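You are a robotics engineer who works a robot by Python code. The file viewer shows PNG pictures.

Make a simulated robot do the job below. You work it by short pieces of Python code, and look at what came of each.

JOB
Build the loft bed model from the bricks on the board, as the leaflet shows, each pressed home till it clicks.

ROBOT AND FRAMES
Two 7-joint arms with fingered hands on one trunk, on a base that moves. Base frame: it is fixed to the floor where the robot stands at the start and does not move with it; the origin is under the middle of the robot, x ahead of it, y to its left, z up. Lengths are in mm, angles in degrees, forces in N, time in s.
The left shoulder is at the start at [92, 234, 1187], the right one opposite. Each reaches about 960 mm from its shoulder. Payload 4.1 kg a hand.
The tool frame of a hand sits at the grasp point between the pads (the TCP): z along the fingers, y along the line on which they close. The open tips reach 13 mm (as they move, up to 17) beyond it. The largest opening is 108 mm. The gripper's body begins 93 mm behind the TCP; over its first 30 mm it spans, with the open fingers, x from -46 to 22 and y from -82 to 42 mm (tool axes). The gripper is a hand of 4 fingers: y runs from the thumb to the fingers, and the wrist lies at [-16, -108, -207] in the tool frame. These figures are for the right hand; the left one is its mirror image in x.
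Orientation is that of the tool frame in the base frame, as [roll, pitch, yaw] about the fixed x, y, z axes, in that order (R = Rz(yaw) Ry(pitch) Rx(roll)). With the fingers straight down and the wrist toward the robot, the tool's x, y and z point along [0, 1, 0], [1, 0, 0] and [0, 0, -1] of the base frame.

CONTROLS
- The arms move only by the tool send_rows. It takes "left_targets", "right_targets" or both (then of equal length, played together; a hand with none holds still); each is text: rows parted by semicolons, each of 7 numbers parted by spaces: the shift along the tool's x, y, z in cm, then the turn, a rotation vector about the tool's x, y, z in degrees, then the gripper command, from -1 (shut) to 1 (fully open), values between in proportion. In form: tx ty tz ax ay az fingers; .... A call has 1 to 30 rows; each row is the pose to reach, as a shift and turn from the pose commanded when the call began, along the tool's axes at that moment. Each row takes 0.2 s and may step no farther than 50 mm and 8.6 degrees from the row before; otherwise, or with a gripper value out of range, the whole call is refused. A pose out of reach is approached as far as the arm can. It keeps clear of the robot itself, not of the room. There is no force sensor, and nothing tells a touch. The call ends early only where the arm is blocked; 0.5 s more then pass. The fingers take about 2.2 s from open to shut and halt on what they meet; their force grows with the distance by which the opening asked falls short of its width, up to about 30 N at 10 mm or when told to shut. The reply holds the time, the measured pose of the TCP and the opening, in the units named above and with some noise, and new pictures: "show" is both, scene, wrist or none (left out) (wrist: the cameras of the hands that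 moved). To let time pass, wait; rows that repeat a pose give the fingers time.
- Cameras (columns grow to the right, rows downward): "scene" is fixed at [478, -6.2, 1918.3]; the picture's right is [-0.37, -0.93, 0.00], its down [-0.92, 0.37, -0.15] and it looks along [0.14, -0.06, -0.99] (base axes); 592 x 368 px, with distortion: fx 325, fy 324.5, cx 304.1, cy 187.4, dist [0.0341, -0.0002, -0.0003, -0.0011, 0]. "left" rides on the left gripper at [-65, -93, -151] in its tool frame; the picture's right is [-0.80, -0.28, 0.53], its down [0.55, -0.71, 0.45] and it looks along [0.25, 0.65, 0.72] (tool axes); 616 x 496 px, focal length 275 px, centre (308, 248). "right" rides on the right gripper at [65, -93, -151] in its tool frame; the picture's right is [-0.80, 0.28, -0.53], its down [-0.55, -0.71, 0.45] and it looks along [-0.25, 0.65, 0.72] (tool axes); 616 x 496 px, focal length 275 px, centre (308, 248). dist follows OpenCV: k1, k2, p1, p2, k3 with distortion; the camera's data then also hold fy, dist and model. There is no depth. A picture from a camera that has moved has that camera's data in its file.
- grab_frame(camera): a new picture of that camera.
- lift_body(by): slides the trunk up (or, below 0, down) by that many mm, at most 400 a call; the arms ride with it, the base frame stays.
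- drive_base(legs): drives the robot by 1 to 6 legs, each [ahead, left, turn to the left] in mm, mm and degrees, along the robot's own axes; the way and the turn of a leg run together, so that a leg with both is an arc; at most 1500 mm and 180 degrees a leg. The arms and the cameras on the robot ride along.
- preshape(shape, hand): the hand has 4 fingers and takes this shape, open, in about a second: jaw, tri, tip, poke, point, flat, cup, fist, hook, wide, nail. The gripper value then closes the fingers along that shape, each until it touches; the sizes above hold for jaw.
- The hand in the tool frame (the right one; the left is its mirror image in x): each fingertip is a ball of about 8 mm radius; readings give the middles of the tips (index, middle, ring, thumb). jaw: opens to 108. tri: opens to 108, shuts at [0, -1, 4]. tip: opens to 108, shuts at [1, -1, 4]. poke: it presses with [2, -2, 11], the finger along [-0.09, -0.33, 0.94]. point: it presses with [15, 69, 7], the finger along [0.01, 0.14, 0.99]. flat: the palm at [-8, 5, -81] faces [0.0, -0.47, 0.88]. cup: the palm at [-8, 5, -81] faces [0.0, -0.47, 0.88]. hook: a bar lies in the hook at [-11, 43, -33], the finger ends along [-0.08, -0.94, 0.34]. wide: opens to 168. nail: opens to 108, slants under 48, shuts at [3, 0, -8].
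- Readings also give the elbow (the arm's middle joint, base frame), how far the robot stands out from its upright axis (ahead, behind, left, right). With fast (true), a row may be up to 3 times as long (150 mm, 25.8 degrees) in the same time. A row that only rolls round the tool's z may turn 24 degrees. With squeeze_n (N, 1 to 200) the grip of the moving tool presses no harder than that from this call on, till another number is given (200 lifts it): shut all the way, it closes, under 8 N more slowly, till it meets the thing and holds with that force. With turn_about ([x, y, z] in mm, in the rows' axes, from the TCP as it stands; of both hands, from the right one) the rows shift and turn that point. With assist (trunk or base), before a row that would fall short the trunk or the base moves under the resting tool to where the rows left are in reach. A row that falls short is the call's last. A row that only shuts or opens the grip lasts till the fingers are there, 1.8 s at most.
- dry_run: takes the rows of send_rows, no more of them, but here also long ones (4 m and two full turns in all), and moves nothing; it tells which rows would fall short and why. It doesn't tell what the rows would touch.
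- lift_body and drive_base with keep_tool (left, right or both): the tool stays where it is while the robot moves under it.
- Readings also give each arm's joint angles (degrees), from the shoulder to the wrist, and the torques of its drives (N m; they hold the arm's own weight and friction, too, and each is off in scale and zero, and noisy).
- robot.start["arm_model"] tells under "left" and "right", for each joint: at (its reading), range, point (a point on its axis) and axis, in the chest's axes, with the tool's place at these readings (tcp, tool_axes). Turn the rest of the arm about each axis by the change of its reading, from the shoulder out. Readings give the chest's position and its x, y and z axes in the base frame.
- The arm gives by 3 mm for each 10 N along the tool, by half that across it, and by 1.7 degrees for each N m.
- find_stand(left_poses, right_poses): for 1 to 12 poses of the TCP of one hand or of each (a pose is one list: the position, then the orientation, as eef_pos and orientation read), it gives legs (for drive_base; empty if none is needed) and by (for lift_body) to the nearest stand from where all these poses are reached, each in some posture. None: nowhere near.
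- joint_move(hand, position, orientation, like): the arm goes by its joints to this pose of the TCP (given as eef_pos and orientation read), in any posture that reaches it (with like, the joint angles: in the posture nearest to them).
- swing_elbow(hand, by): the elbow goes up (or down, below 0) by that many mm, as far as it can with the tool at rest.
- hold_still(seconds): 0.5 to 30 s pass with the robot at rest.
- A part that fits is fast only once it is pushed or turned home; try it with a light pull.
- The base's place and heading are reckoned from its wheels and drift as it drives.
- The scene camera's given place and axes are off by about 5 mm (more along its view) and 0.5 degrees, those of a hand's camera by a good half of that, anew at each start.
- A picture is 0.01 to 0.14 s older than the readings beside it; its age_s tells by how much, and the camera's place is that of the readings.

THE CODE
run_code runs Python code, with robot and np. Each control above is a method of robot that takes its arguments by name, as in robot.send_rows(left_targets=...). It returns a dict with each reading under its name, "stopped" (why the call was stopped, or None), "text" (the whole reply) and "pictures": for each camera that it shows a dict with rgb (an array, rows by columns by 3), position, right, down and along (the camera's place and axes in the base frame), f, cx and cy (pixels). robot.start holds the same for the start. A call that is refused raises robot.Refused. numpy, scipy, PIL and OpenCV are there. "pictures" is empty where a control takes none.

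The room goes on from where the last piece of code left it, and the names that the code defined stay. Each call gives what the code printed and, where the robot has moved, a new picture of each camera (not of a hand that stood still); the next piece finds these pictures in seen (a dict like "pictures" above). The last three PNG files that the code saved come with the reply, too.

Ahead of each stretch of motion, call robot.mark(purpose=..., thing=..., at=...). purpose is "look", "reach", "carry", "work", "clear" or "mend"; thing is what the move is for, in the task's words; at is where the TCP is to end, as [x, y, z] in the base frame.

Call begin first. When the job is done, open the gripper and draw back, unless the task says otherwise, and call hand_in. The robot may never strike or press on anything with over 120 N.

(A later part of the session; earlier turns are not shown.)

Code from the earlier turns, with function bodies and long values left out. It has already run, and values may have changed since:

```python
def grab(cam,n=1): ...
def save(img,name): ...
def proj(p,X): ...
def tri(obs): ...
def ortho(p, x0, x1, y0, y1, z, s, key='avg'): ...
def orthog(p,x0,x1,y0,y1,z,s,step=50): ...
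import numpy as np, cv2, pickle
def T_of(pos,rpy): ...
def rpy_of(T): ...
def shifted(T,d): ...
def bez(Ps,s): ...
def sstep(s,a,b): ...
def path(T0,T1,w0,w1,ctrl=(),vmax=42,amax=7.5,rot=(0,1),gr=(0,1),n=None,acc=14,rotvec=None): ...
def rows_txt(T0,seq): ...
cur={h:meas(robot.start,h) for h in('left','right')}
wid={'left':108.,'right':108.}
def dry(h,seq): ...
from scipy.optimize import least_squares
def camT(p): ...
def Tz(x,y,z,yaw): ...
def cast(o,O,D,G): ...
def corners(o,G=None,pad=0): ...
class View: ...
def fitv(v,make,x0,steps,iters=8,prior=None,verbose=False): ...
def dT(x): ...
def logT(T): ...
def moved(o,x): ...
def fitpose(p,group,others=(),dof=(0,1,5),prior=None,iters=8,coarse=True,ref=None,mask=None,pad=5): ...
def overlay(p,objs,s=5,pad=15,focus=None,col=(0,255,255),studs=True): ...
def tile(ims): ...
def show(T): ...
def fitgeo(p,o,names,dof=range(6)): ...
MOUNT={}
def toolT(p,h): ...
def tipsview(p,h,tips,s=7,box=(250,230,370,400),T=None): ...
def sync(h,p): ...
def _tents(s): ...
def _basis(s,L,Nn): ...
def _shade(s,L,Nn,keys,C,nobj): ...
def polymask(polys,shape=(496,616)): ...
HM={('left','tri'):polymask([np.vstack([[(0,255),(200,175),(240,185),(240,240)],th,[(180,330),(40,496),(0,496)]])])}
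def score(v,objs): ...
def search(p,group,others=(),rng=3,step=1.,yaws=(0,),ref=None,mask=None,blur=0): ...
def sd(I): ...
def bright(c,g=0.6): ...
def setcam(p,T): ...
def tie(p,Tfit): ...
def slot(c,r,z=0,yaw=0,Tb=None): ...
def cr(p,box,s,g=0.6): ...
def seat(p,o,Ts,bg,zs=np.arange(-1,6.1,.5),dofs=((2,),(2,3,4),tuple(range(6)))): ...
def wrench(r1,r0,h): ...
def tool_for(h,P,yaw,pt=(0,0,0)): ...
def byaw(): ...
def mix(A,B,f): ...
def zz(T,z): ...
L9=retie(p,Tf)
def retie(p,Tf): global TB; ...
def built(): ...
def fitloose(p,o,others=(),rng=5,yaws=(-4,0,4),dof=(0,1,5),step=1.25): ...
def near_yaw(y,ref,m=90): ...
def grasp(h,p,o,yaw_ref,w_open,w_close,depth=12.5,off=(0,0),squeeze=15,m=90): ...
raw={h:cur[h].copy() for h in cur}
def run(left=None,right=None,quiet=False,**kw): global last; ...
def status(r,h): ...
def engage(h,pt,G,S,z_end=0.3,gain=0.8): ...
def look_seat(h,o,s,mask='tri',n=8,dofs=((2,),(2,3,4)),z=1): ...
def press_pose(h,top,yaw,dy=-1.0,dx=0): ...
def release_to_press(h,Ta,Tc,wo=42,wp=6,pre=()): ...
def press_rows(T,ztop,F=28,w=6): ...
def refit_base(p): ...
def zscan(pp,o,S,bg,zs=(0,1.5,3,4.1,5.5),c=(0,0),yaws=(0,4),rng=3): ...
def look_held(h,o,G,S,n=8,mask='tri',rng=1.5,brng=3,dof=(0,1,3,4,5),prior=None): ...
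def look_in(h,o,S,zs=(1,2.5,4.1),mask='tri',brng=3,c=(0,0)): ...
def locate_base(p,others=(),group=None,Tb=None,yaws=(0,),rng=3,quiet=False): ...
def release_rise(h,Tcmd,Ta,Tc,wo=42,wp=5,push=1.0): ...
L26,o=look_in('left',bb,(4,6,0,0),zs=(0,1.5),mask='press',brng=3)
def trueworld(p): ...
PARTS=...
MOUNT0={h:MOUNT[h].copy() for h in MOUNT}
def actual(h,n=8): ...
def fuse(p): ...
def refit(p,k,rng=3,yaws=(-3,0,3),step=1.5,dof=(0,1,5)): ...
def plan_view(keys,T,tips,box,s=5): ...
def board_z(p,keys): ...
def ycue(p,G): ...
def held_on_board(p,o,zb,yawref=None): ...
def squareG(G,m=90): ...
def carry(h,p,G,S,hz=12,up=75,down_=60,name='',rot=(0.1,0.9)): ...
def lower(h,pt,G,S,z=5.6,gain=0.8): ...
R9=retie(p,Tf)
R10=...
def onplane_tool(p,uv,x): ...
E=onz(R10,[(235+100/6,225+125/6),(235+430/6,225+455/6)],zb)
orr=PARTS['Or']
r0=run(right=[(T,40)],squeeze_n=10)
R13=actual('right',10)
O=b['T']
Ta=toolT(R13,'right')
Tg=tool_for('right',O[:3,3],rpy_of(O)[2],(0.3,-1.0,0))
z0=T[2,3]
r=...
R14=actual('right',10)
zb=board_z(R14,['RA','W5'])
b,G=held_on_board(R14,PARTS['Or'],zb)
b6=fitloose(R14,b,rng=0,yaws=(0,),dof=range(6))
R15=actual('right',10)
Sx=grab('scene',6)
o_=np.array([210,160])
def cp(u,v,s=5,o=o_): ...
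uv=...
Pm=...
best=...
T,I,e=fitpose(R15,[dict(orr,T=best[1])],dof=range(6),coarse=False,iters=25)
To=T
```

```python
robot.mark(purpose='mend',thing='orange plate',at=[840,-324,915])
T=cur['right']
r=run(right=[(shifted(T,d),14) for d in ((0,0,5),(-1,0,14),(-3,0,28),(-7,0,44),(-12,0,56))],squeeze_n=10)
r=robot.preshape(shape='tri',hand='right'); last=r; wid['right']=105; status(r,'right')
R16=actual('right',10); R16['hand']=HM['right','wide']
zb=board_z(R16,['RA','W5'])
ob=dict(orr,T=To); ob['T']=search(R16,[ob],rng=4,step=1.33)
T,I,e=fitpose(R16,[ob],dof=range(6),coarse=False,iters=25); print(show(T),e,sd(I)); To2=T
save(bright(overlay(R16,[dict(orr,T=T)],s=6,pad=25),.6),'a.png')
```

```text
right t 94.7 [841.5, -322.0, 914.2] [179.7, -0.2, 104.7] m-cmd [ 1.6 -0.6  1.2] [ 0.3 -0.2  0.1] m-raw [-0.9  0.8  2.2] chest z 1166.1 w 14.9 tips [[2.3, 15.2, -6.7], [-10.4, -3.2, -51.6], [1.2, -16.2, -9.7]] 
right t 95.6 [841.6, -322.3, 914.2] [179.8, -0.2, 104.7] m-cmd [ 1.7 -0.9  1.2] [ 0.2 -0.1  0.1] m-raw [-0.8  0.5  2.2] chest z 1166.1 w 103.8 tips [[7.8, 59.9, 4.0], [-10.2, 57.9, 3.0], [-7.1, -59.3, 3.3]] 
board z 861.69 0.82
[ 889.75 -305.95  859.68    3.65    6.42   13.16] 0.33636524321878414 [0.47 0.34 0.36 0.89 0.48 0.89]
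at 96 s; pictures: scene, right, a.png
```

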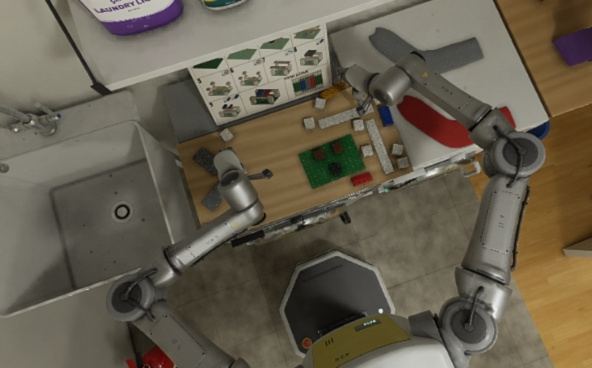

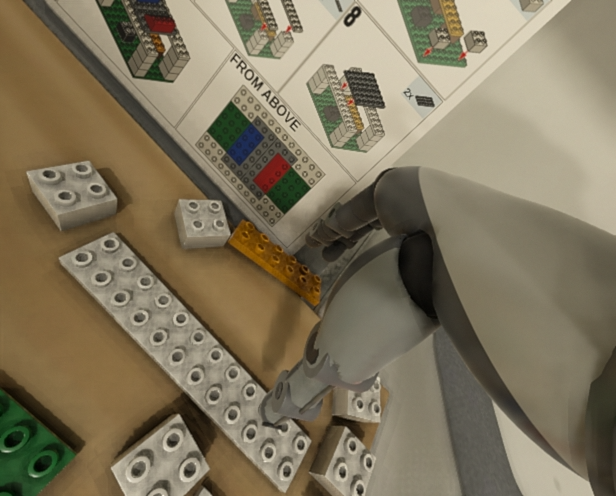

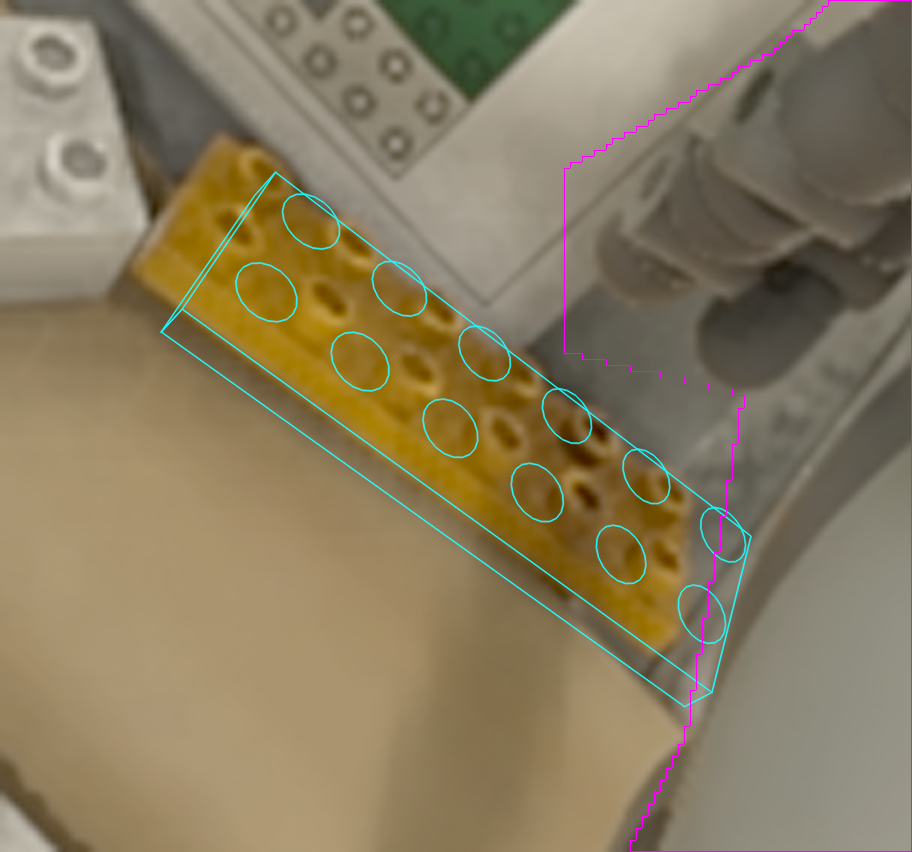

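```python
uvv=proj(R16,corners(dict(orr,T=To2))[:,:3]); o_=np.maximum(uvv.min(0)-25,0).astype(int)
uv=np.array([cp(*q,s=6,o=o_) for q in ((235,225),(328,298),(420,368),(505,432),(586,495),(664,555),(262,168),(355,245),(440,312),(136,270),(222,137),(655,655))])
Pm=np.array([(-8,40,10.5),(-8,24,10.5),(-8,8,10.5),(-8,-8,10.5),(-8,-24,10.5),(-8,-40,10.5),(8,40,10.5),(8,24,10.5),(8,8,10.5),(-15.7,47.7,0),(15.7,47.7,6.4),(-15.7,-47.7,0)])
T0=T_of([890,-300,857],[5,25,15])
s=least_squares(lambda x:(proj(R16,Pm@(T0@dT(x))[:3,:3].T+(T0@dT(x))[:3,3])-uv).ravel(),np.zeros(6)); print(show(T0@dT(s.x)),round(s.cost,2))
T,I,e=fitpose(R16,[dict(orr,T=T0@dT(s.x))],dof=range(6),coarse=False,iters=25); print(show(T),e,sd(I)); To2=T
for n,c in (('near-left',(-15.7,47.7,0)),('far-left',(15.7,47.7,0)),('near-right',(-15.7,-47.7,0)),('far-right',(15.7,-47.7,0))): print(n,(T@[*c,1])[:3].round(1))
save(bright(overlay(R16,[dict(orr,T=T)],s=5,pad=15),.6),'a.png')
L9w=setcam(L9,(camT(L9)@np.linalg.inv(MOUNT0['left']))@MOUNT['left']); L26w=setcam(L26,(camT(L26)@np.linalg.inv(MOUNT0['left']))@MOUNT['left'])
save(tile([cr(L9w,(290,120,350,190),6,.7),cr(R10,(255,225,320,290),6,.7),cr(R9,(395,140,455,200),6,.7)]),'b.png')
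```

```text
[ 889.77 -296.87  859.08    6.22   20.95   15.71] 2.13
[ 889.96 -296.81  859.05    5.93   19.1    15.62] 0.5999361614377334 [0.18 0.08 0.11 0.14 0.2  0.2 ]
near-left [ 864.4 -254.7  868.8]
far-left [ 893.  -246.7  858.6]
near-right [ 886.9 -346.9  859.5]
far-right [ 915.5 -338.9  849.3]
at 96 s; pictures: a.png, b.png
```

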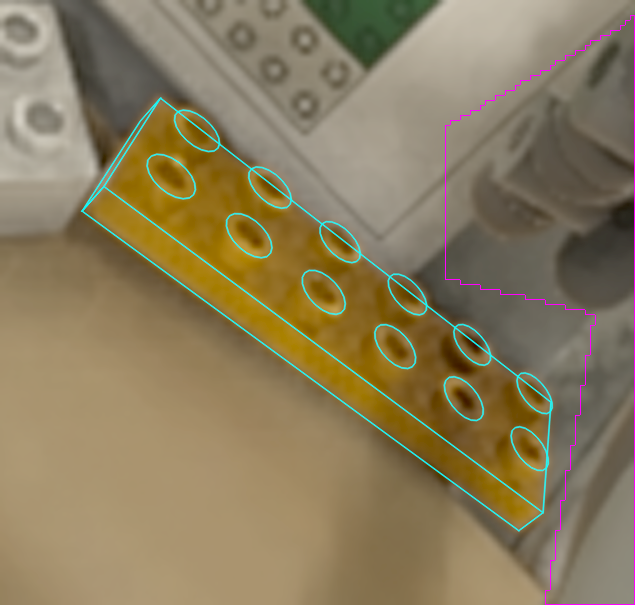

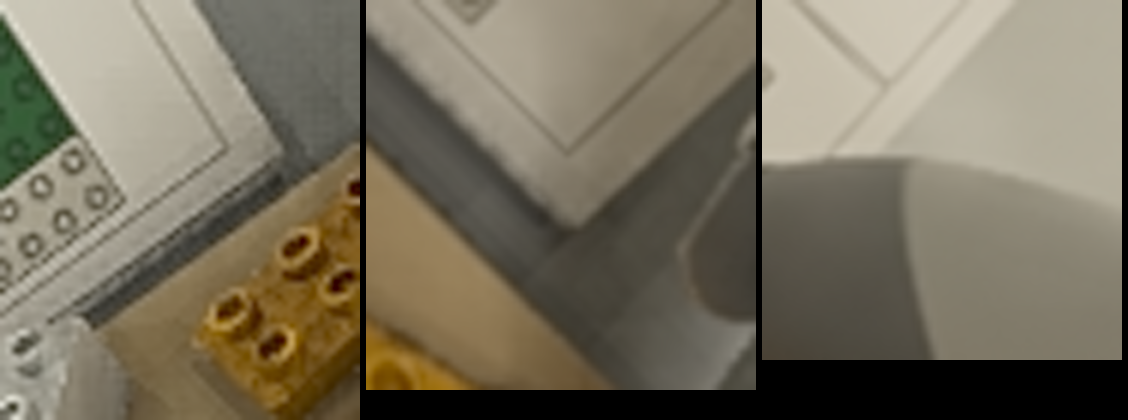

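```python
print('leaflet corner',tri([(L9w,(336.3,146)),(R10,(290.3,261.6))]))
for yy in (40,24,8): print((To2@[-8,yy,10.5,1])[:3].round(1))
F0=(To2@[-8,32,10.5,1])[:3]
sync('right',R16); T=cur['right']
Th=tool_for('right',[F0[0]+0.5,F0[1],894],14,(0,11.5,0))
seq=path(T,Th,105,8,ctrl=[Th[:3,3]+[0,0,22]],vmax=9,acc=5,gr=(0,.5),n=10)
r=dry('right',seq)
if 'every row' in r['text']:
    r=run(right=seq+[(Th,8)],squeeze_n=15); r0=r
    R17=actual('right',10); R17['hand']=HM['right','press']; print(show(toolT(R17,'right')))
    T,I,e=fitpose(R17,[dict(orr,T=search(R17,[dict(orr,T=To2)],rng=3,step=1))],dof=range(6),coarse=False,iters=15,prior=(3,3,1,3,3,3)); print(show(T),e)
    save(bright(overlay(R17,[dict(orr,T=T)],s=6,pad=25),.6),'a.png')
```

```text
leaflet corner (array([ 908.8 , -300.35,  848.65]), [array([ 0.7, -1. ]), array([-1.4, -0.7])])
[ 876.9 -260.3  875.4]
[ 880.6 -275.8  873.9]
[ 884.4 -291.2  872.3]
every row is in reach
right fingertips at the last pose, as now bent (base frame): [[923.0, -249.0, 889.0], [927.0, -266.0, 889.0], [867.0, -299.0, 953.0], [812.0, -292.0, 890.0]]
right t 98.3 [867.5, -269.1, 893.6] [-180.0, -0.2, 104.2] m-cmd [-0.6  1.7 -0.4] [0.2 0.  0.2] m-raw [-1.9  2.8  2.3] chest z 1166.1 w 9.0 tips [[9.0, 10.9, 3.4], [-9.8, 10.3, 3.8], [1.2, -10.9, 2.0]] 
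[ 866.63 -268.95  893.38 -179.96   -0.2   104.24]
[ 889.28 -296.24  860.16    5.32   19.03   16.64] 0.5435223478715876
at 98 s; pictures: scene, right, a.png
```

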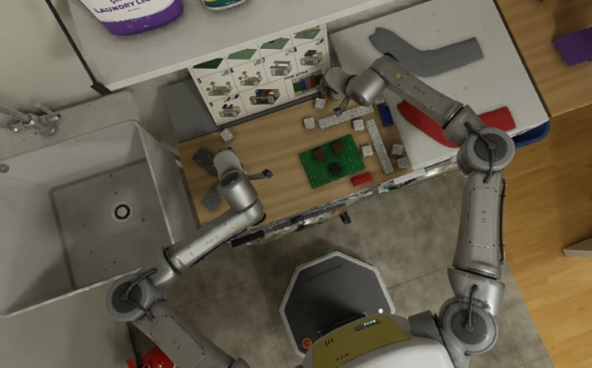

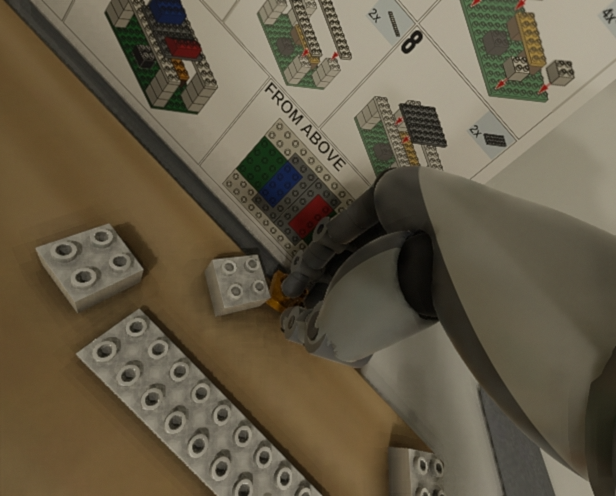

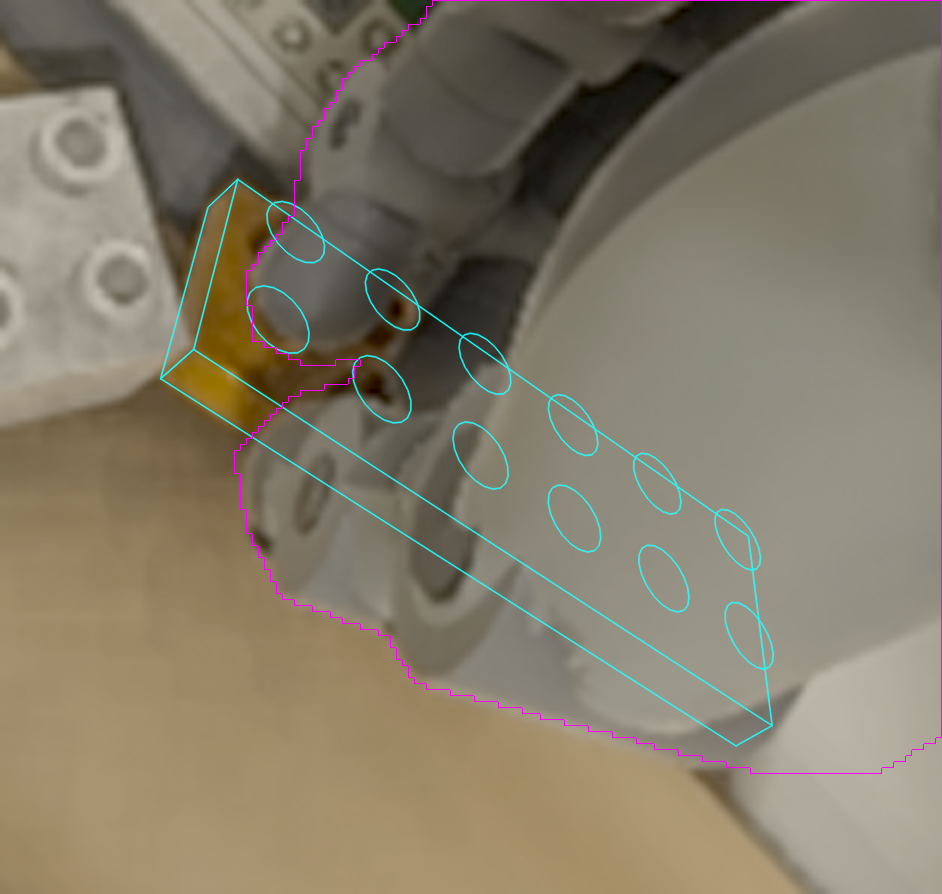

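```python
sync('right',R17); F=(cur['right']@[0,10.6,0,1])[:3]
way=[(1,-1.5,889,14),(0,-1.5,885.5,14),(-3,-2,883,14),(-7,-3.5,882,13),(-13,-6,882,11),(-20,-9,882,8),(-27,-11.5,882,5),(-33,-13,882,2),(-36,-14,882,1)]
seq=[(tool_for('right',[F[0]+dx,F[1]+dy,z],yw,(0,10.6,0)),8) for dx,dy,z,yw in way]
r=run(right=seq); print(wrench(r,r0,'right'))
R18=actual('right',8); print(show(toolT(R18,'right')))
save(cr(R18,(230,230,380,400),5,.5),'a.png')
```

```text
right t 100.6 [830.7, -283.4, 883.1] [179.7, 0.1, 90.9] m-cmd [ 0.4 -2.9  1.1] [-0.1 -0.3 -0.1] m-raw [-2.4  0.1  3.2] chest z 1170.4 w 7.3 tips [[8.6, 12.5, 4.3], [-10.5, 11.2, 3.5], [-1.2, -12.9, 3.4]] 
[ 0.7  0.3 -6.1]
[ 830.54 -282.89  883.3   179.67    0.19   90.86]
at 101 s; pictures: scene, right, a.png
```

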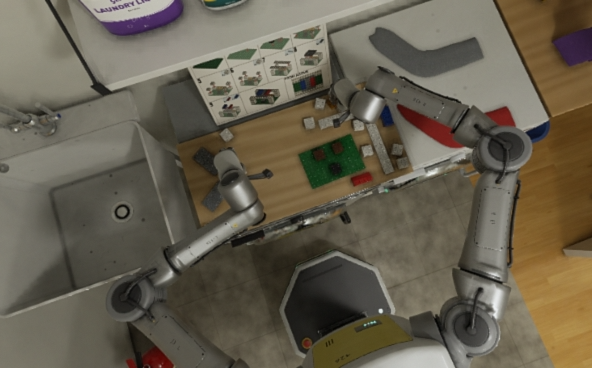

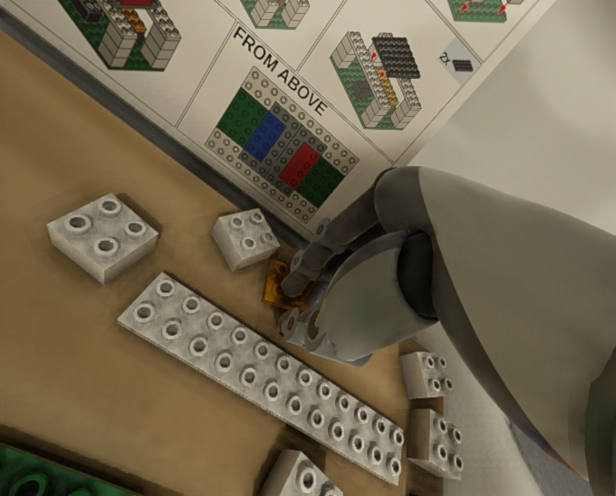

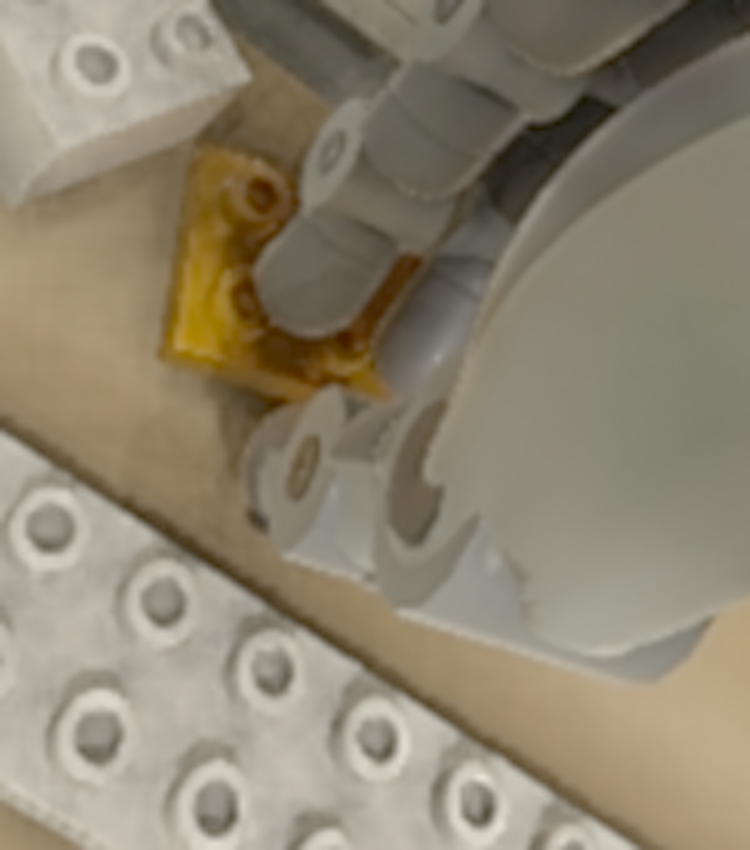

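```python
R18['hand']=HM['right','press']
PARTS['Or']=dict(orr,T=Tz(849,-312,861.7,10)); ob=fitloose(R18,PARTS['Or'],rng=6,step=1.5,yaws=(-8,-4,0,4,8))
T=cur['right']; O=ob['T']
Th=tool_for('right',O[:3,3]+[0,0,38],rpy_of(O)[2],(0,0,0))
seq=[(shifted(T,[0,0,5]),8)]; seq+=path(seq[0][0],Th,8,42,ctrl=[T[:3,3]+[0,0,24]],vmax=12,acc=6,gr=(0,.6),n=5)
r=run(right=seq+[(Th,42)]); r0=r
R19=actual('right',10); R19['hand']=HM['right','open']; print(show(toolT(R19,'right')))
zb=board_z(R19,['RA','W5']); PARTS['Or']=dict(ob,T=zz(O,zb)); refit(R19,'Or',rng=4,step=1.33); refit(R19,'W6'); refit(R19,'RA',yaws=(0,))
print('index joint',onplane_tool(R18,(230+333/5,230+155/5),8.6+7),'thumb joint',onplane_tool(R18,(230+303/5,230+465/5),-1.2+7))
save(bright(overlay(R19,[PARTS['Or']],s=5,pad=25),.6),'a.png')
```

```text
loose [ 856.17 -305.5   861.7     0.      0.     16.46] 0.54 [0.3  0.08 0.4 ]
right t 102.5 [856.5, -306.4, 899.0] [179.8, 0.5, 106.1] m-cmd [ 0.3 -0.9 -0.7] [-0.4 -0.3 -0.4] m-raw [-2.3  2.   1.2] chest z 1169.8 w 38.5 tips [[9.2, 28.1, 4.2], [-9.9, 29.5, 4.9], [-2.1, -29.2, 2.5]] 
[ 856.79 -306.26  899.46  179.83    0.46  106.13]
board z 860.83 0.84
Or  loose [ 857.61 -304.91  860.83    0.      0.     16.66] 0.72 [0.04 0.04 0.06]
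W6  loose [ 857.95 -232.2   862.      0.      0.    -32.91] 0.85 [0.02 0.02 0.1 ]
RA  loose [ 789.01 -298.4   862.      0.      0.     -2.99] 0.8 [0.01 0.01 0.01]
index joint [15.6  20.7  -7.47] thumb joint [  5.8  -20.68 -10.92]
at 102 s; pictures: scene, right, a.png
```

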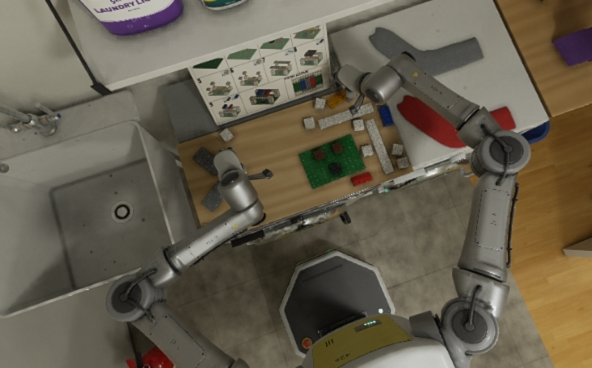

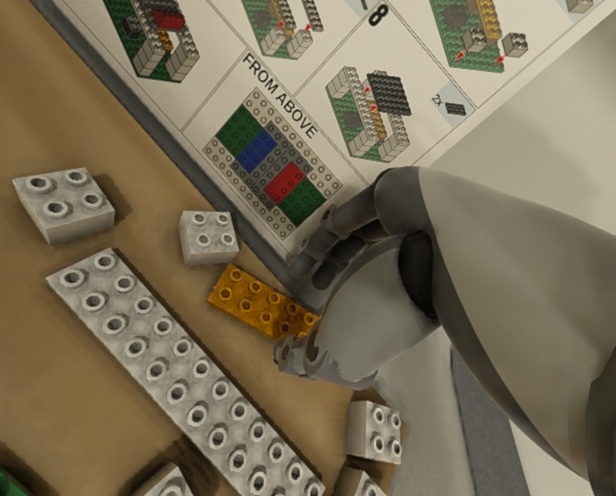

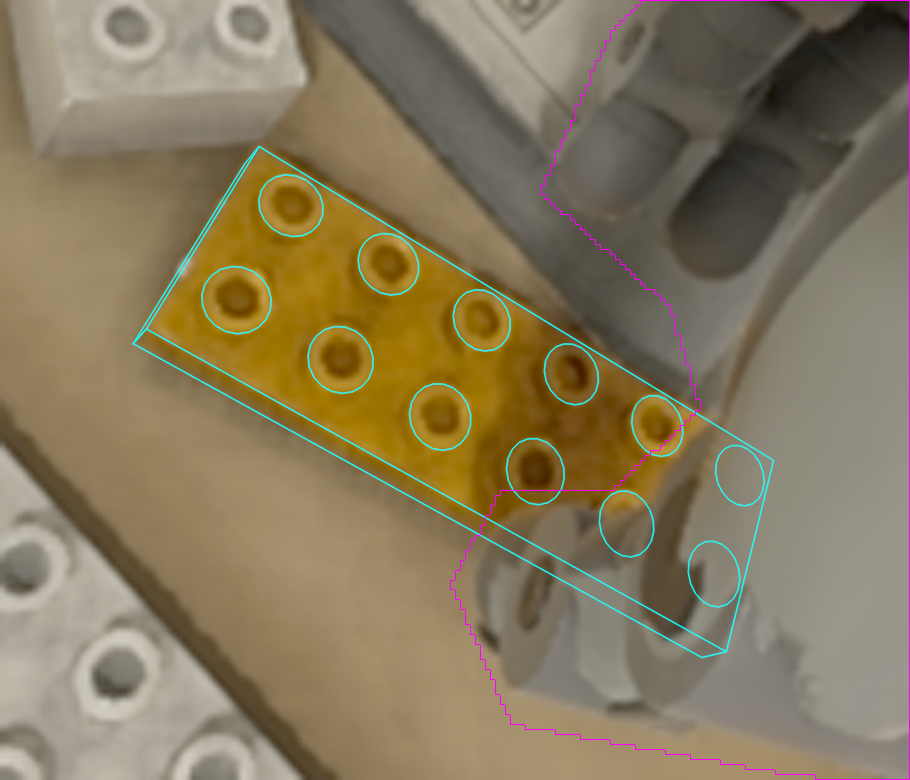

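```python
sync('right',R19); T=cur['right']; O=PARTS['Or']['T']
def plate_tool(h,O,yaw,dz=0,off=(0,0),tilt=2.0):
    T=tool_for(h,O[:3,3]+[0,0,11.4+dz],yaw,(off[0],off[1],0)); return T@dT([0,0,0,tilt,0,0])
Tg=plate_tool('right',O,rpy_of(O)[2],dz=-1.5,off=(-0.5,1.5)); print(show(Tg),(Tg[:3,:3]@[[0,0],[24,-24],[4.5,2.8]])[2])
r=run(right=path(T,Tg,42,42,ctrl=[zz(Tg,890)[:3,3]],vmax=9,acc=4,rot=(0,.6))); print(wrench(r,r0,'right'))
R20=actual('right',10); R20['hand']=HM['right','open']; Tt=toolT(R20,'right'); zb=board_z(R20,['RA','W5']); print('TCP above board',Tt[2,3]-zb,'tips above board',[(Tt@[*t,1])[2].round(1)-zb.round(1) for t in R20['tips'][[0,1,3]]])
b,G=held_on_board(R20,PARTS['Or'],zb)
```

```text
[ 856.03 -304.86  870.73 -178.      0.    106.66] [-5.33 -1.96]
right t 103.4 [855.8, -306.9, 896.2] [-179.6, 0.4, 106.2] m-cmd [-0.2 -2.  25.5] [ 0.1 -1.6 -0.5] m-raw [-2.2  0.1 27.1] chest z 1169.8 w 38.5 tips [[9.2, 28.1, 4.2], [-9.9, 29.5, 4.9], [-2.1, -29.2, 2.5]] 
[-0.1  0.2 -0.3]
board z 861.73 0.82
TCP above board 34.410681859536226 tips above board [np.float64(30.0), np.float64(29.399999999999977), np.float64(32.09999999999991)]
  loose [ 857.07 -304.62  861.73    0.      0.     16.71] 0.7 [0.04 0.04 0.07]
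  loose [ 857.15 -304.62  861.61    0.      0.     16.73] 0.69 [0.09 0.05 0.16 0.07]
in tool [   1.18    1.94   34.39 -179.59    0.39   89.47] ycue 1.93
at 103 s; pictures: scene, right
```

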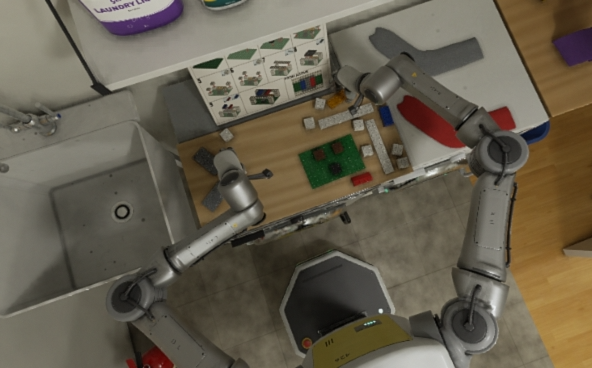

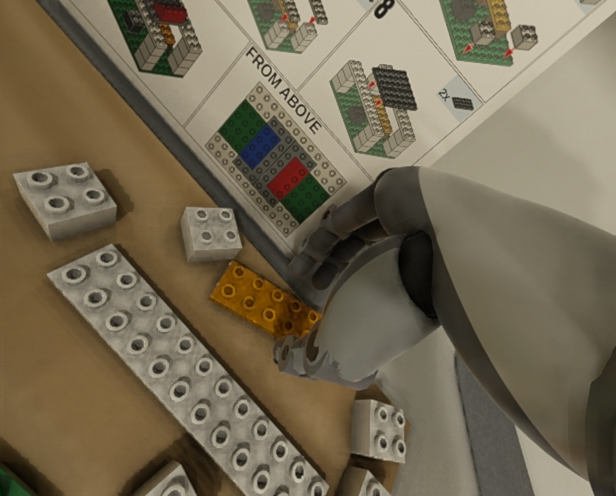

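```python
print(r['text'][:420]); print([l for l in r['text'].split('\n') if 'short' in l or 'row' in l]); print(r['right_joint angles'],r['right_elbow'])
sync('right',R20); raw['right']=shifted(cur['right'],[2,-1,-1.5]); T=cur['right']; O=b['T']
for yaw in (16.7,14,11,8):
    Tg=plate_tool('right',O,yaw,dz=-1.5,off=(-0.5,1.5),tilt=-2)
    print(yaw,robot.dry_run(right_targets=rows_txt(T,path(T,Tg,42,42,vmax=9,acc=4,rot=(0,.6))))['text'].split('\n')[0][:330])
```

```text
clock: 103.4
left_eef_pos: [745.7, 99.8, 923.1]
left_orientation: [-179.9, 0.2, 99.7]
left_grip_width: 42.0
left_shape: tri
left_fingertips: [[-9.7, 30.9, 3.9], [9.2, 29.9, 4.0], [27.0, -7.2, -59.6], [3.2, -29.8, 2.6]]
left_joint angles: [67.4, 48.1, -70.7, 113.8, 41.2, -86.3, 90.0]
left_joint torques: [25.77, 8.16, 10.37, 1.63, -1.1, -0.21, 0.28]
left_elbow: [481.7, 405.8, 1117.3]
right_eef_pos: [855.8, -306.9, 896.
['right hand out of reach, approached as far as the arm can: row 2 (row 2: joint 7 at its end (1 is at the shoulder); short by 3.0 mm and 1.0 degrees)']
[74.3, 57.4, -79.3, 64.7, -90.6, 42.0, -171.6] [463.0, -502.8, 1175.4]
16.7 every row is in reach
14 every row is in reach
11 every row is in reach
8 every row is in reach
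at 103 s; pictures: scene
```

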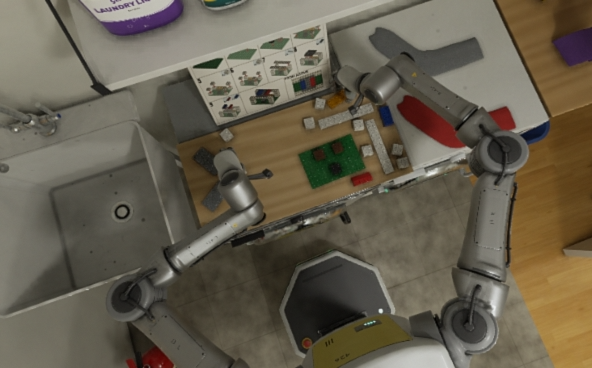

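```python
_run0=run
def run(left=None,right=None,quiet=False,check=True,**kw):
    if check:
        for h,s in (('left',left),('right',right)):
            if s and len(s)<=30:
                t=robot.dry_run(**{h+'_targets':rows_txt(cur[h],s)})['text']
                if 'every row' not in t: raise RuntimeError('not in reach: '+t[:500])
    r=_run0(left,right,quiet,**kw)
    for l in r['text'].split('\n'):
        if 'short' in l or 'block' in l: print('!!!',l)
    return r
Tg=plate_tool('right',O,14.5,dz=-1.5,off=(-0.5,1.5),tilt=-2)
r=run(right=path(T,Tg,42,42,ctrl=[zz(Tg,888)[:3,3]],vmax=9,acc=4,rot=(0,.6))); print(wrench(r,r0,'right'))
R20=actual('right',10); R20['hand']=HM['right','open']; Tt=toolT(R20,'right'); zb=board_z(R20,['RA','W5']); print('TCP above board',Tt[2,3]-zb,'tips above board',[round((Tt@[*t,1])[2]-zb,1) for t in R20['tips'][[0,1,3]]])
b,G=held_on_board(R20,PARTS['Or'],zb)
```

```text
right t 104.8 [854.5, -304.0, 875.3] [178.1, -0.1, 104.2] m-cmd [-1.   0.5  3.7] [ 0.1  0.1 -0.3] m-raw [-3.   1.5  5.2] chest z 1169.9 w 39.5 tips [[9.2, 28.1, 4.2], [-9.9, 29.5, 4.9], [-2.1, -29.2, 2.5]] 
[  1.4   1.8 -11.3]
board z 860.89 0.81
TCP above board 14.509253717291813 tips above board [np.float64(11.2), np.float64(10.5), np.float64(11.1)]
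  loose [ 856.33 -305.78  860.89    0.      0.     16.4 ] 0.74 [0.04 0.03 0.07]
  loose [ 856.49 -305.81  860.65    0.      0.     16.41] 0.74 [0.09 0.05 0.14 0.07]
in tool [ -1.51   1.12  14.55 179.95  -1.82  87.79] ycue 1.66
at 105 s; pictures: scene, right
```

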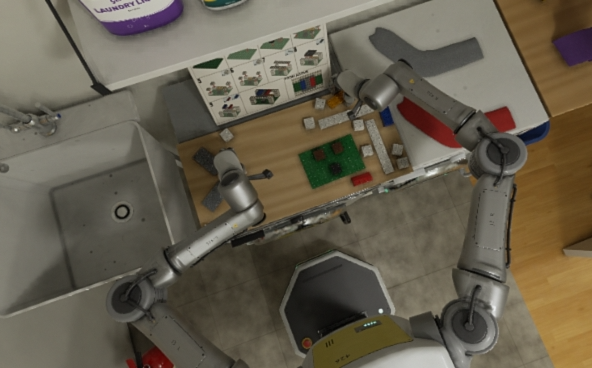

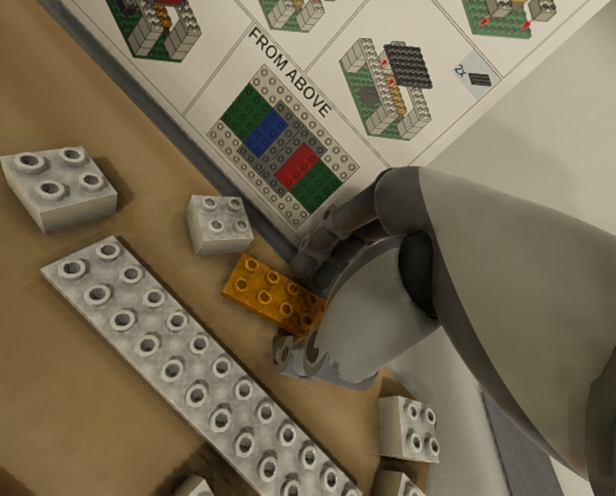

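```python
T=shifted(cur['right'],[0,0,2.0])
r=run(right=[(T,42),(T,18),(T,18),(T,18),(T,18),(T,18)],squeeze_n=4); print(wrench(r,r0,'right'))
def plate_state(h,o,keys,mask='tri'):
    p=actual(h,10); p['hand']=HM[h,mask]; Tt=toolT(p,h); zb=board_z(p,keys)
    print('TCP above board',round(Tt[2,3]-zb,2),'tips above board',[round((Tt@[*t,1])[2]-zb,1) for t in p['tips'][[0,1,3]]])
    b=fitloose(p,o,rng=3,step=1,yaws=(-2,0,2),dof=range(6)); print('part z above board',round(b['T'][2,3]-zb,2),'in tool',show(np.linalg.inv(Tt)@b['T']))
    return p,b,zb
R21,b,zb=plate_state('right',b,['RA','W5'])
save(tile([bright(overlay(R21,[b],s=4,pad=10),.6),cr(R21,(265,255,345,375),5,.5)]),'a.png')
```

```text
right t 107.0 [857.9, -304.2, 877.1] [177.6, -0.3, 104.0] m-cmd [2.4 0.3 3.5] [ 0.4 -0.3 -0.5] m-raw [0.4 1.3 5. ] chest z 1169.8 w 19.6 tips [[8.7, 14.8, 2.7], [-10.7, 16.4, 2.6], [0.0, -13.7, 2.0]] 
[-1.6  0.9 -8.5]
board z 861.86 0.81
TCP above board 15.77 tips above board [np.float64(13.7), np.float64(13.8), np.float64(13.2)]
  loose [ 853.6  -306.34  861.74    0.77    0.04   16.22] 0.63 [0.12 0.08 0.18 0.2  0.2  0.12]
part z above board -0.12 in tool [  -1.5    -3.78   15.75 -179.38   -2.34   87.82]
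at 107 s; pictures: scene, right, a.png
```

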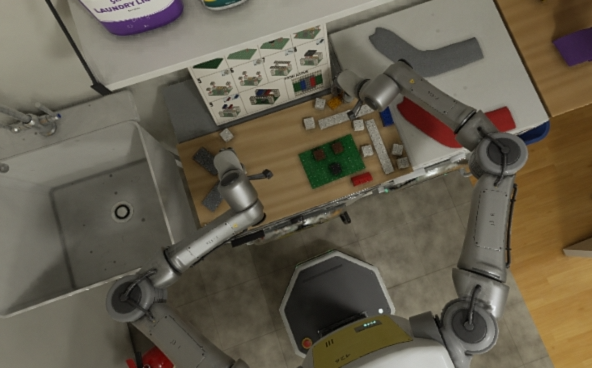

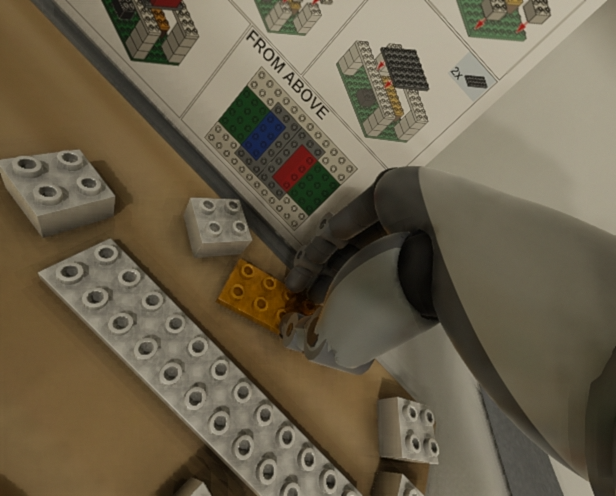

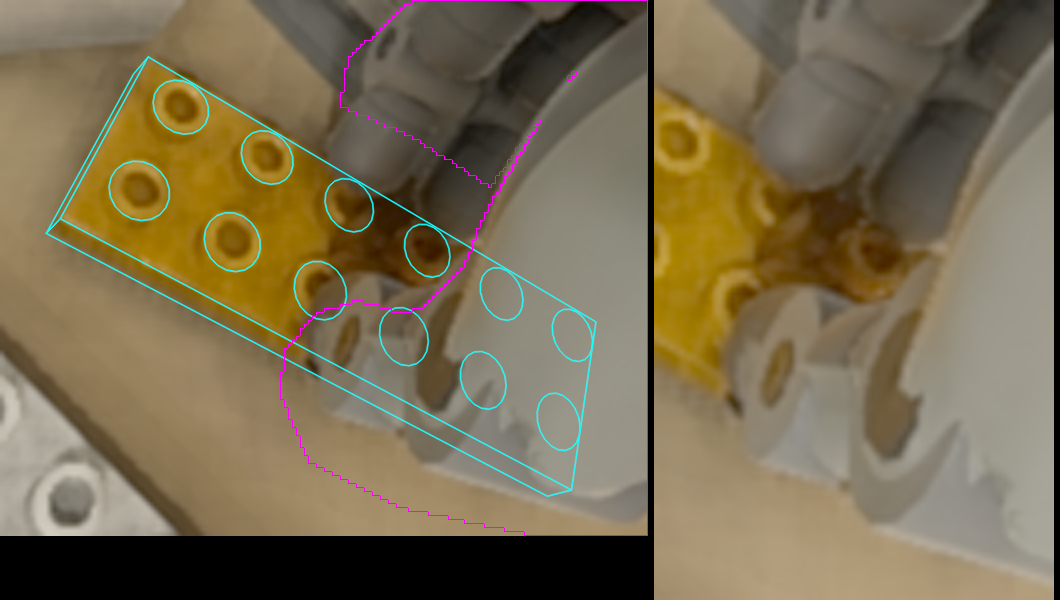

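```python
PARTS['Or']=dict(orr,T=Tz(*b['T'][:2,3],zb,rpy_of(b['T'])[2]))
R19['hand']=HM['right','open']
for k in ('W9','W10'): 
    PARTS[k]['T'][2,3]=860.9; refit(R19,k,rng=5,step=1.25)
# board's far edge from the pictures
def edge_pts(p,xs,ys,zb,s=4):
    o=ortho(p,xs[0],xs[1],ys[0],ys[1],zb,s); f=cv2.GaussianBlur(o[...,0]-o[...,2],(0,0),2); g=np.diff(f,axis=0); i=g.argmax(0)
    return np.c_[xs[1]-(i+.5)/s,ys[1]-np.arange(o.shape[1])/s,g.max(0)]
save(tile([orthog(R19,800,940,-440,-220,860.83,3.5,step=20)]),'a.png')
save(tile([orthog(R16,800,940,-440,-220,861.69,3.5,step=20)]),'b.png')
```

```text
W9  loose [ 845.98 -412.01  860.9     0.      0.     24.84] 0.88 [0.02 0.03 0.09]
W10  loose [ 801.8  -421.68  860.9     0.      0.     -2.01] 0.86 [0.06 0.06 0.31]
at 107 s; pictures: a.png, b.png
```

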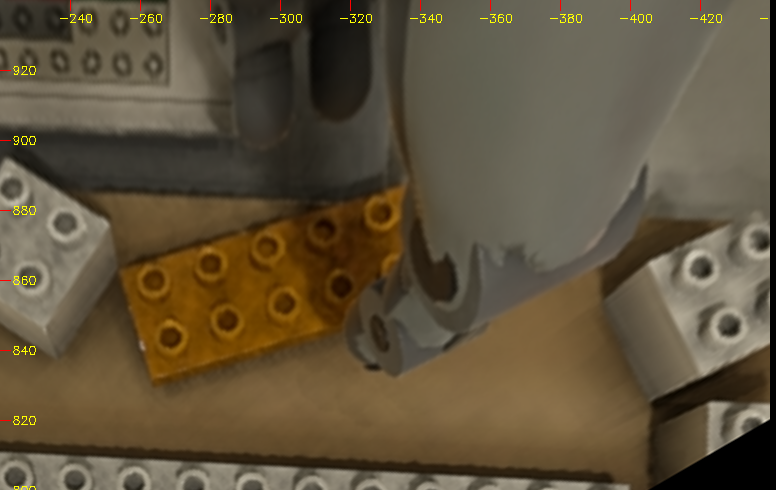

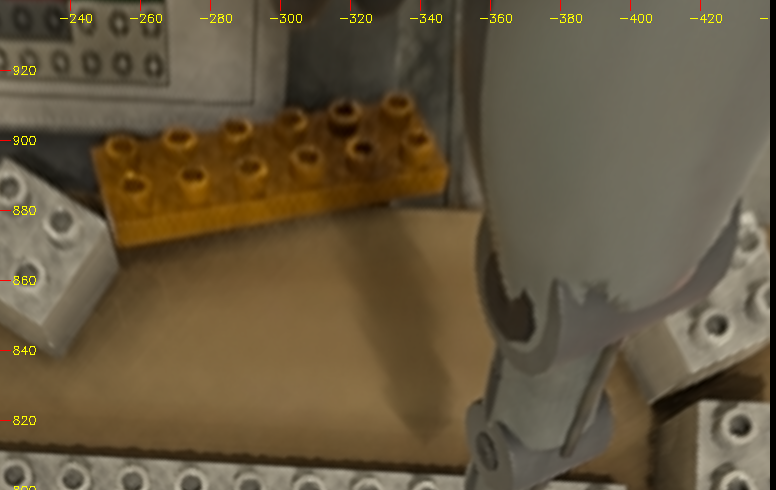

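```python
def poly(o): return corners(o)[[0,2,6,4],:2].astype(np.float32)
def pdist(A,B):
    d=min(min(-cv2.pointPolygonTest(B,tuple(map(float,a)),True) for a in A),min(-cv2.pointPolygonTest(A,tuple(map(float,a)),True) for a in B)); return d
leaf=np.float32([(917,-303),(1000,-303),(1000,0),(933,0)])
c0=PARTS['Or']['T'][:2,3]; a0=rpy_of(PARTS['Or']['T'])[2]; print(c0,a0)
def swing(s,c1=np.array([874.5,-343.]),a1=-76,cm=np.array([856,-330.])):
    return Tz(*bez([c0,cm,c1],s),861.5,a0+(a1-a0)*s)
for s in np.linspace(0,1,11):
    O=swing(s); P_=poly(dict(orr,T=O)); print(round(s,1),show(O)[[0,1,5]],{k:round(pdist(P_,poly(PARTS[k])),1) for k in('W6','W9','RA','W10')},'leaf',round(pdist(P_,leaf),1),'COM inset',round(880.5+(O[1,3]+340)*0.054-O[0,3],1))
def cage(O,dz,s=18,dyaw=0): return tool_for('right',(O@[0,s,0,1])[:3]+[0,0,dz],rpy_of(O)[2]+dyaw,(0,0,0))@dT([0,0,0,-2,0,0])
Ta=toolT(R21,'right')
print(robot.dry_run(right_targets=rows_txt(Ta,[(cage(swing(s),15.5,dyaw=-2*(1-s)),28) for s in np.linspace(0,1,14)]+[(cage(swing(1),8),28),(cage(swing(1),60),28)]))['text'])
```

```text
[ 853.6  -306.34] 16.217355772854397
0.0 [ 853.6  -306.34   16.22] {'W6': 5.1, 'W9': 33.9, 'RA': 18.0, 'W10': 59.5} leaf 45.8 COM inset 28.7
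0.1 [ 854.24 -310.97    7.  ] {'W6': 7.2, 'W9': 31.1, 'RA': 25.7, 'W10': 52.5} leaf 47.3 COM inset 27.8
0.2 [ 855.2  -315.38   -2.23] {'W6': 13.3, 'W9': 27.4, 'RA': 34.4, 'W10': 47.5} leaf 45.3 COM inset 26.6
0.3 [ 856.49 -319.58  -11.45] {'W6': 17.2, 'W9': 22.3, 'RA': 29.6, 'W10': 44.7} leaf 36.7 COM inset 25.1
0.4 [ 858.09 -323.56  -20.67] {'W6': 18.9, 'W9': 16.8, 'RA': 24.5, 'W10': 43.4} leaf 27.9 COM inset 23.3
0.5 [ 860.02 -327.34  -29.89] {'W6': 24.6, 'W9': 14.4, 'RA': 20.4, 'W10': 41.2} leaf 19.6 COM inset 21.2
0.6 [ 862.28 -330.9   -39.11] {'W6': 34.0, 'W9': 15.3, 'RA': 17.6, 'W10': 38.2} leaf 12.1 COM inset 18.7
0.7 [ 864.85 -334.24  -48.33] {'W6': 45.3, 'W9': 17.4, 'RA': 16.2, 'W10': 35.3} leaf 11.7 COM inset 16.0
0.8 [ 867.74 -337.37  -57.56] {'W6': 56.8, 'W9': 20.4, 'RA': 16.3, 'W10': 34.4} leaf 12.0 COM inset 12.9
0.9 [ 870.96 -340.29  -66.78] {'W6': 66.3, 'W9': 23.6, 'RA': 17.9, 'W10': 35.6} leaf 9.0 COM inset 9.5
1.0 [ 874.5 -343.   -76. ] {'W6': 72.9, 'W9': 25.3, 'RA': 21.1, 'W10': 38.5} leaf 12.9 COM inset 5.8
every row is in reach
right fingertips at the last pose, as now bent (base frame): [[904.0, -351.0, 915.0], [886.0, -357.0, 915.0], [863.0, -336.0, 983.0], [888.0, -325.0, 915.0]]
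at 107 s; pictures: scene
```

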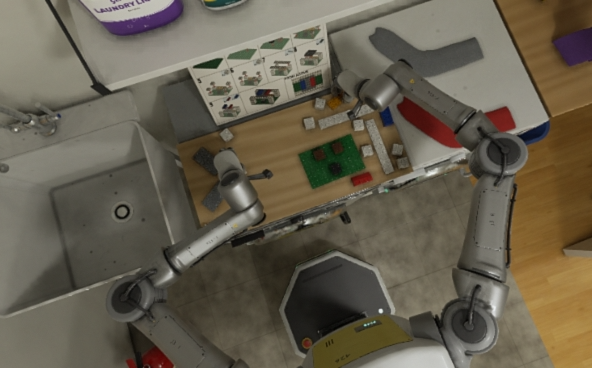

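```python
robot.mark(purpose='mend',thing='orange plate',at=list(cage(swing(1),15)[:3,3]))
# command stands about 3.3 mm under the loaded pose
cur['right']=shifted(Ta,[-1.0,0,-2.5]); T=cur['right']; O=swing(0); T0=cage(O,15.3,dyaw=-2)
seq=[(shifted(T,[0,0,5]),18),(shifted(T,[0,0,8]),30),(zz(mix(T,T0,.4),T[2,3]+9),40),(zz(mix(T,T0,.9),T0[2,3]+6),40),(shifted(T0,[0,0,2]),40),(T0,40),(T0,26)]
r=run(right=seq,squeeze_n=2)
R22,b,zb=plate_state('right',PARTS['Or'],['RA','W5'])
```

```text
right t 109.4 [848.6, -290.5, 875.8] [178.5, 0.1, 104.8] m-cmd [ 0.  -1.4 -1. ] [-0.2  0.5  0.6] m-raw [-2.  -0.1  2.1] chest z 1170.4 w 26.0 tips [[9.9, 19.6, 3.8], [-9.9, 20.5, 4.0], [-1.5, -21.9, 3.2]] 
board z 861.32 0.82
TCP above board 14.75 tips above board [np.float64(11.4), np.float64(11.3), np.float64(11.0)]
  loose [ 850.6  -305.48  861.56    0.64    0.6    16.96] 0.7 [0.13 0.09 0.18 0.21 0.2  0.14]
part z above board 0.24 in tool [ -14.41   -1.87   14.5  -179.14   -2.09   87.76]
at 109 s; pictures: scene, right
```

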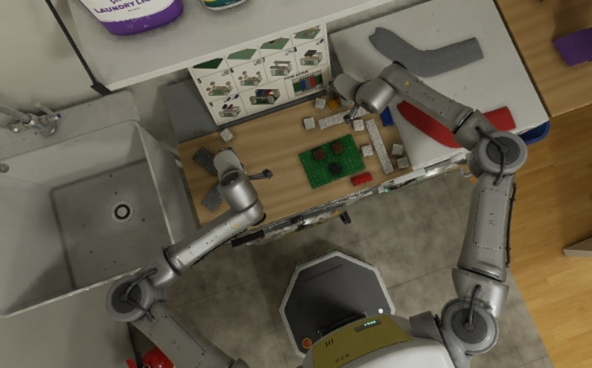

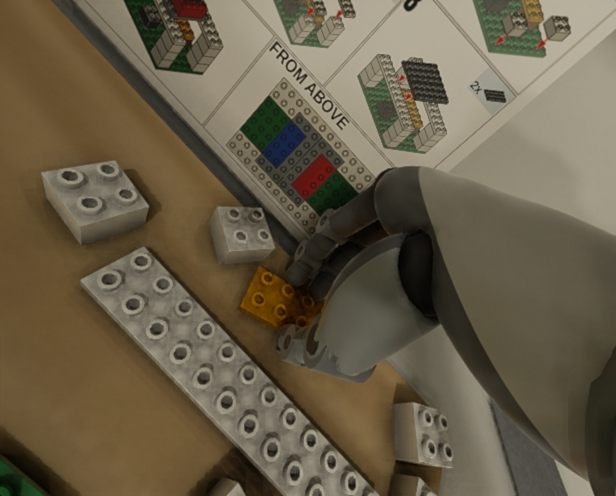

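```python
sync('right',R22); T=shifted(cur['right'],[0,0,0.6]); c0=b['T'][:2,3].copy(); a0=rpy_of(b['T'])[2]
Grel=np.linalg.inv(swing(0))@T
ss=0.8*sstep(np.linspace(0,1,15)[1:],0,1)
r=run(right=[(swing(s)@Grel,26) for s in ss])
R23=actual('right',10); R23['hand']=HM['right','tri']; Tt=toolT(R23,'right')
ob=fitloose(R23,dict(orr,T=swing(.8)),rng=9,step=1.5,yaws=(-4,0,4,8,12)); print('in tool',show(np.linalg.inv(Tt)@ob['T']), show(swing(.8)))
save(bright(overlay(R23,[ob],s=4,pad=40),.6),'a.png')
```

```text
right t 112.7 [881.4, -329.9, 877.1] [178.6, -0.1, 30.1] m-cmd [0.5 1.4 0.4] [ 0.2 -0.2 -0.3] m-raw [-1.7  0.8  2.6] chest z 1170.8 w 25.2 tips [[9.9, 19.6, 3.8], [-9.0, 19.2, 4.6], [-0.7, -21.1, 3.1]] 
  loose [ 872.75 -331.72  861.5     0.      0.    -42.92] 0.09 [0.24 0.17 0.44]
in tool [  -8.89   -2.23   15.84 -179.75   -1.29   73.03] [ 867.62 -337.34  861.5     0.      0.    -57.41]
at 113 s; pictures: scene, right, a.png
```

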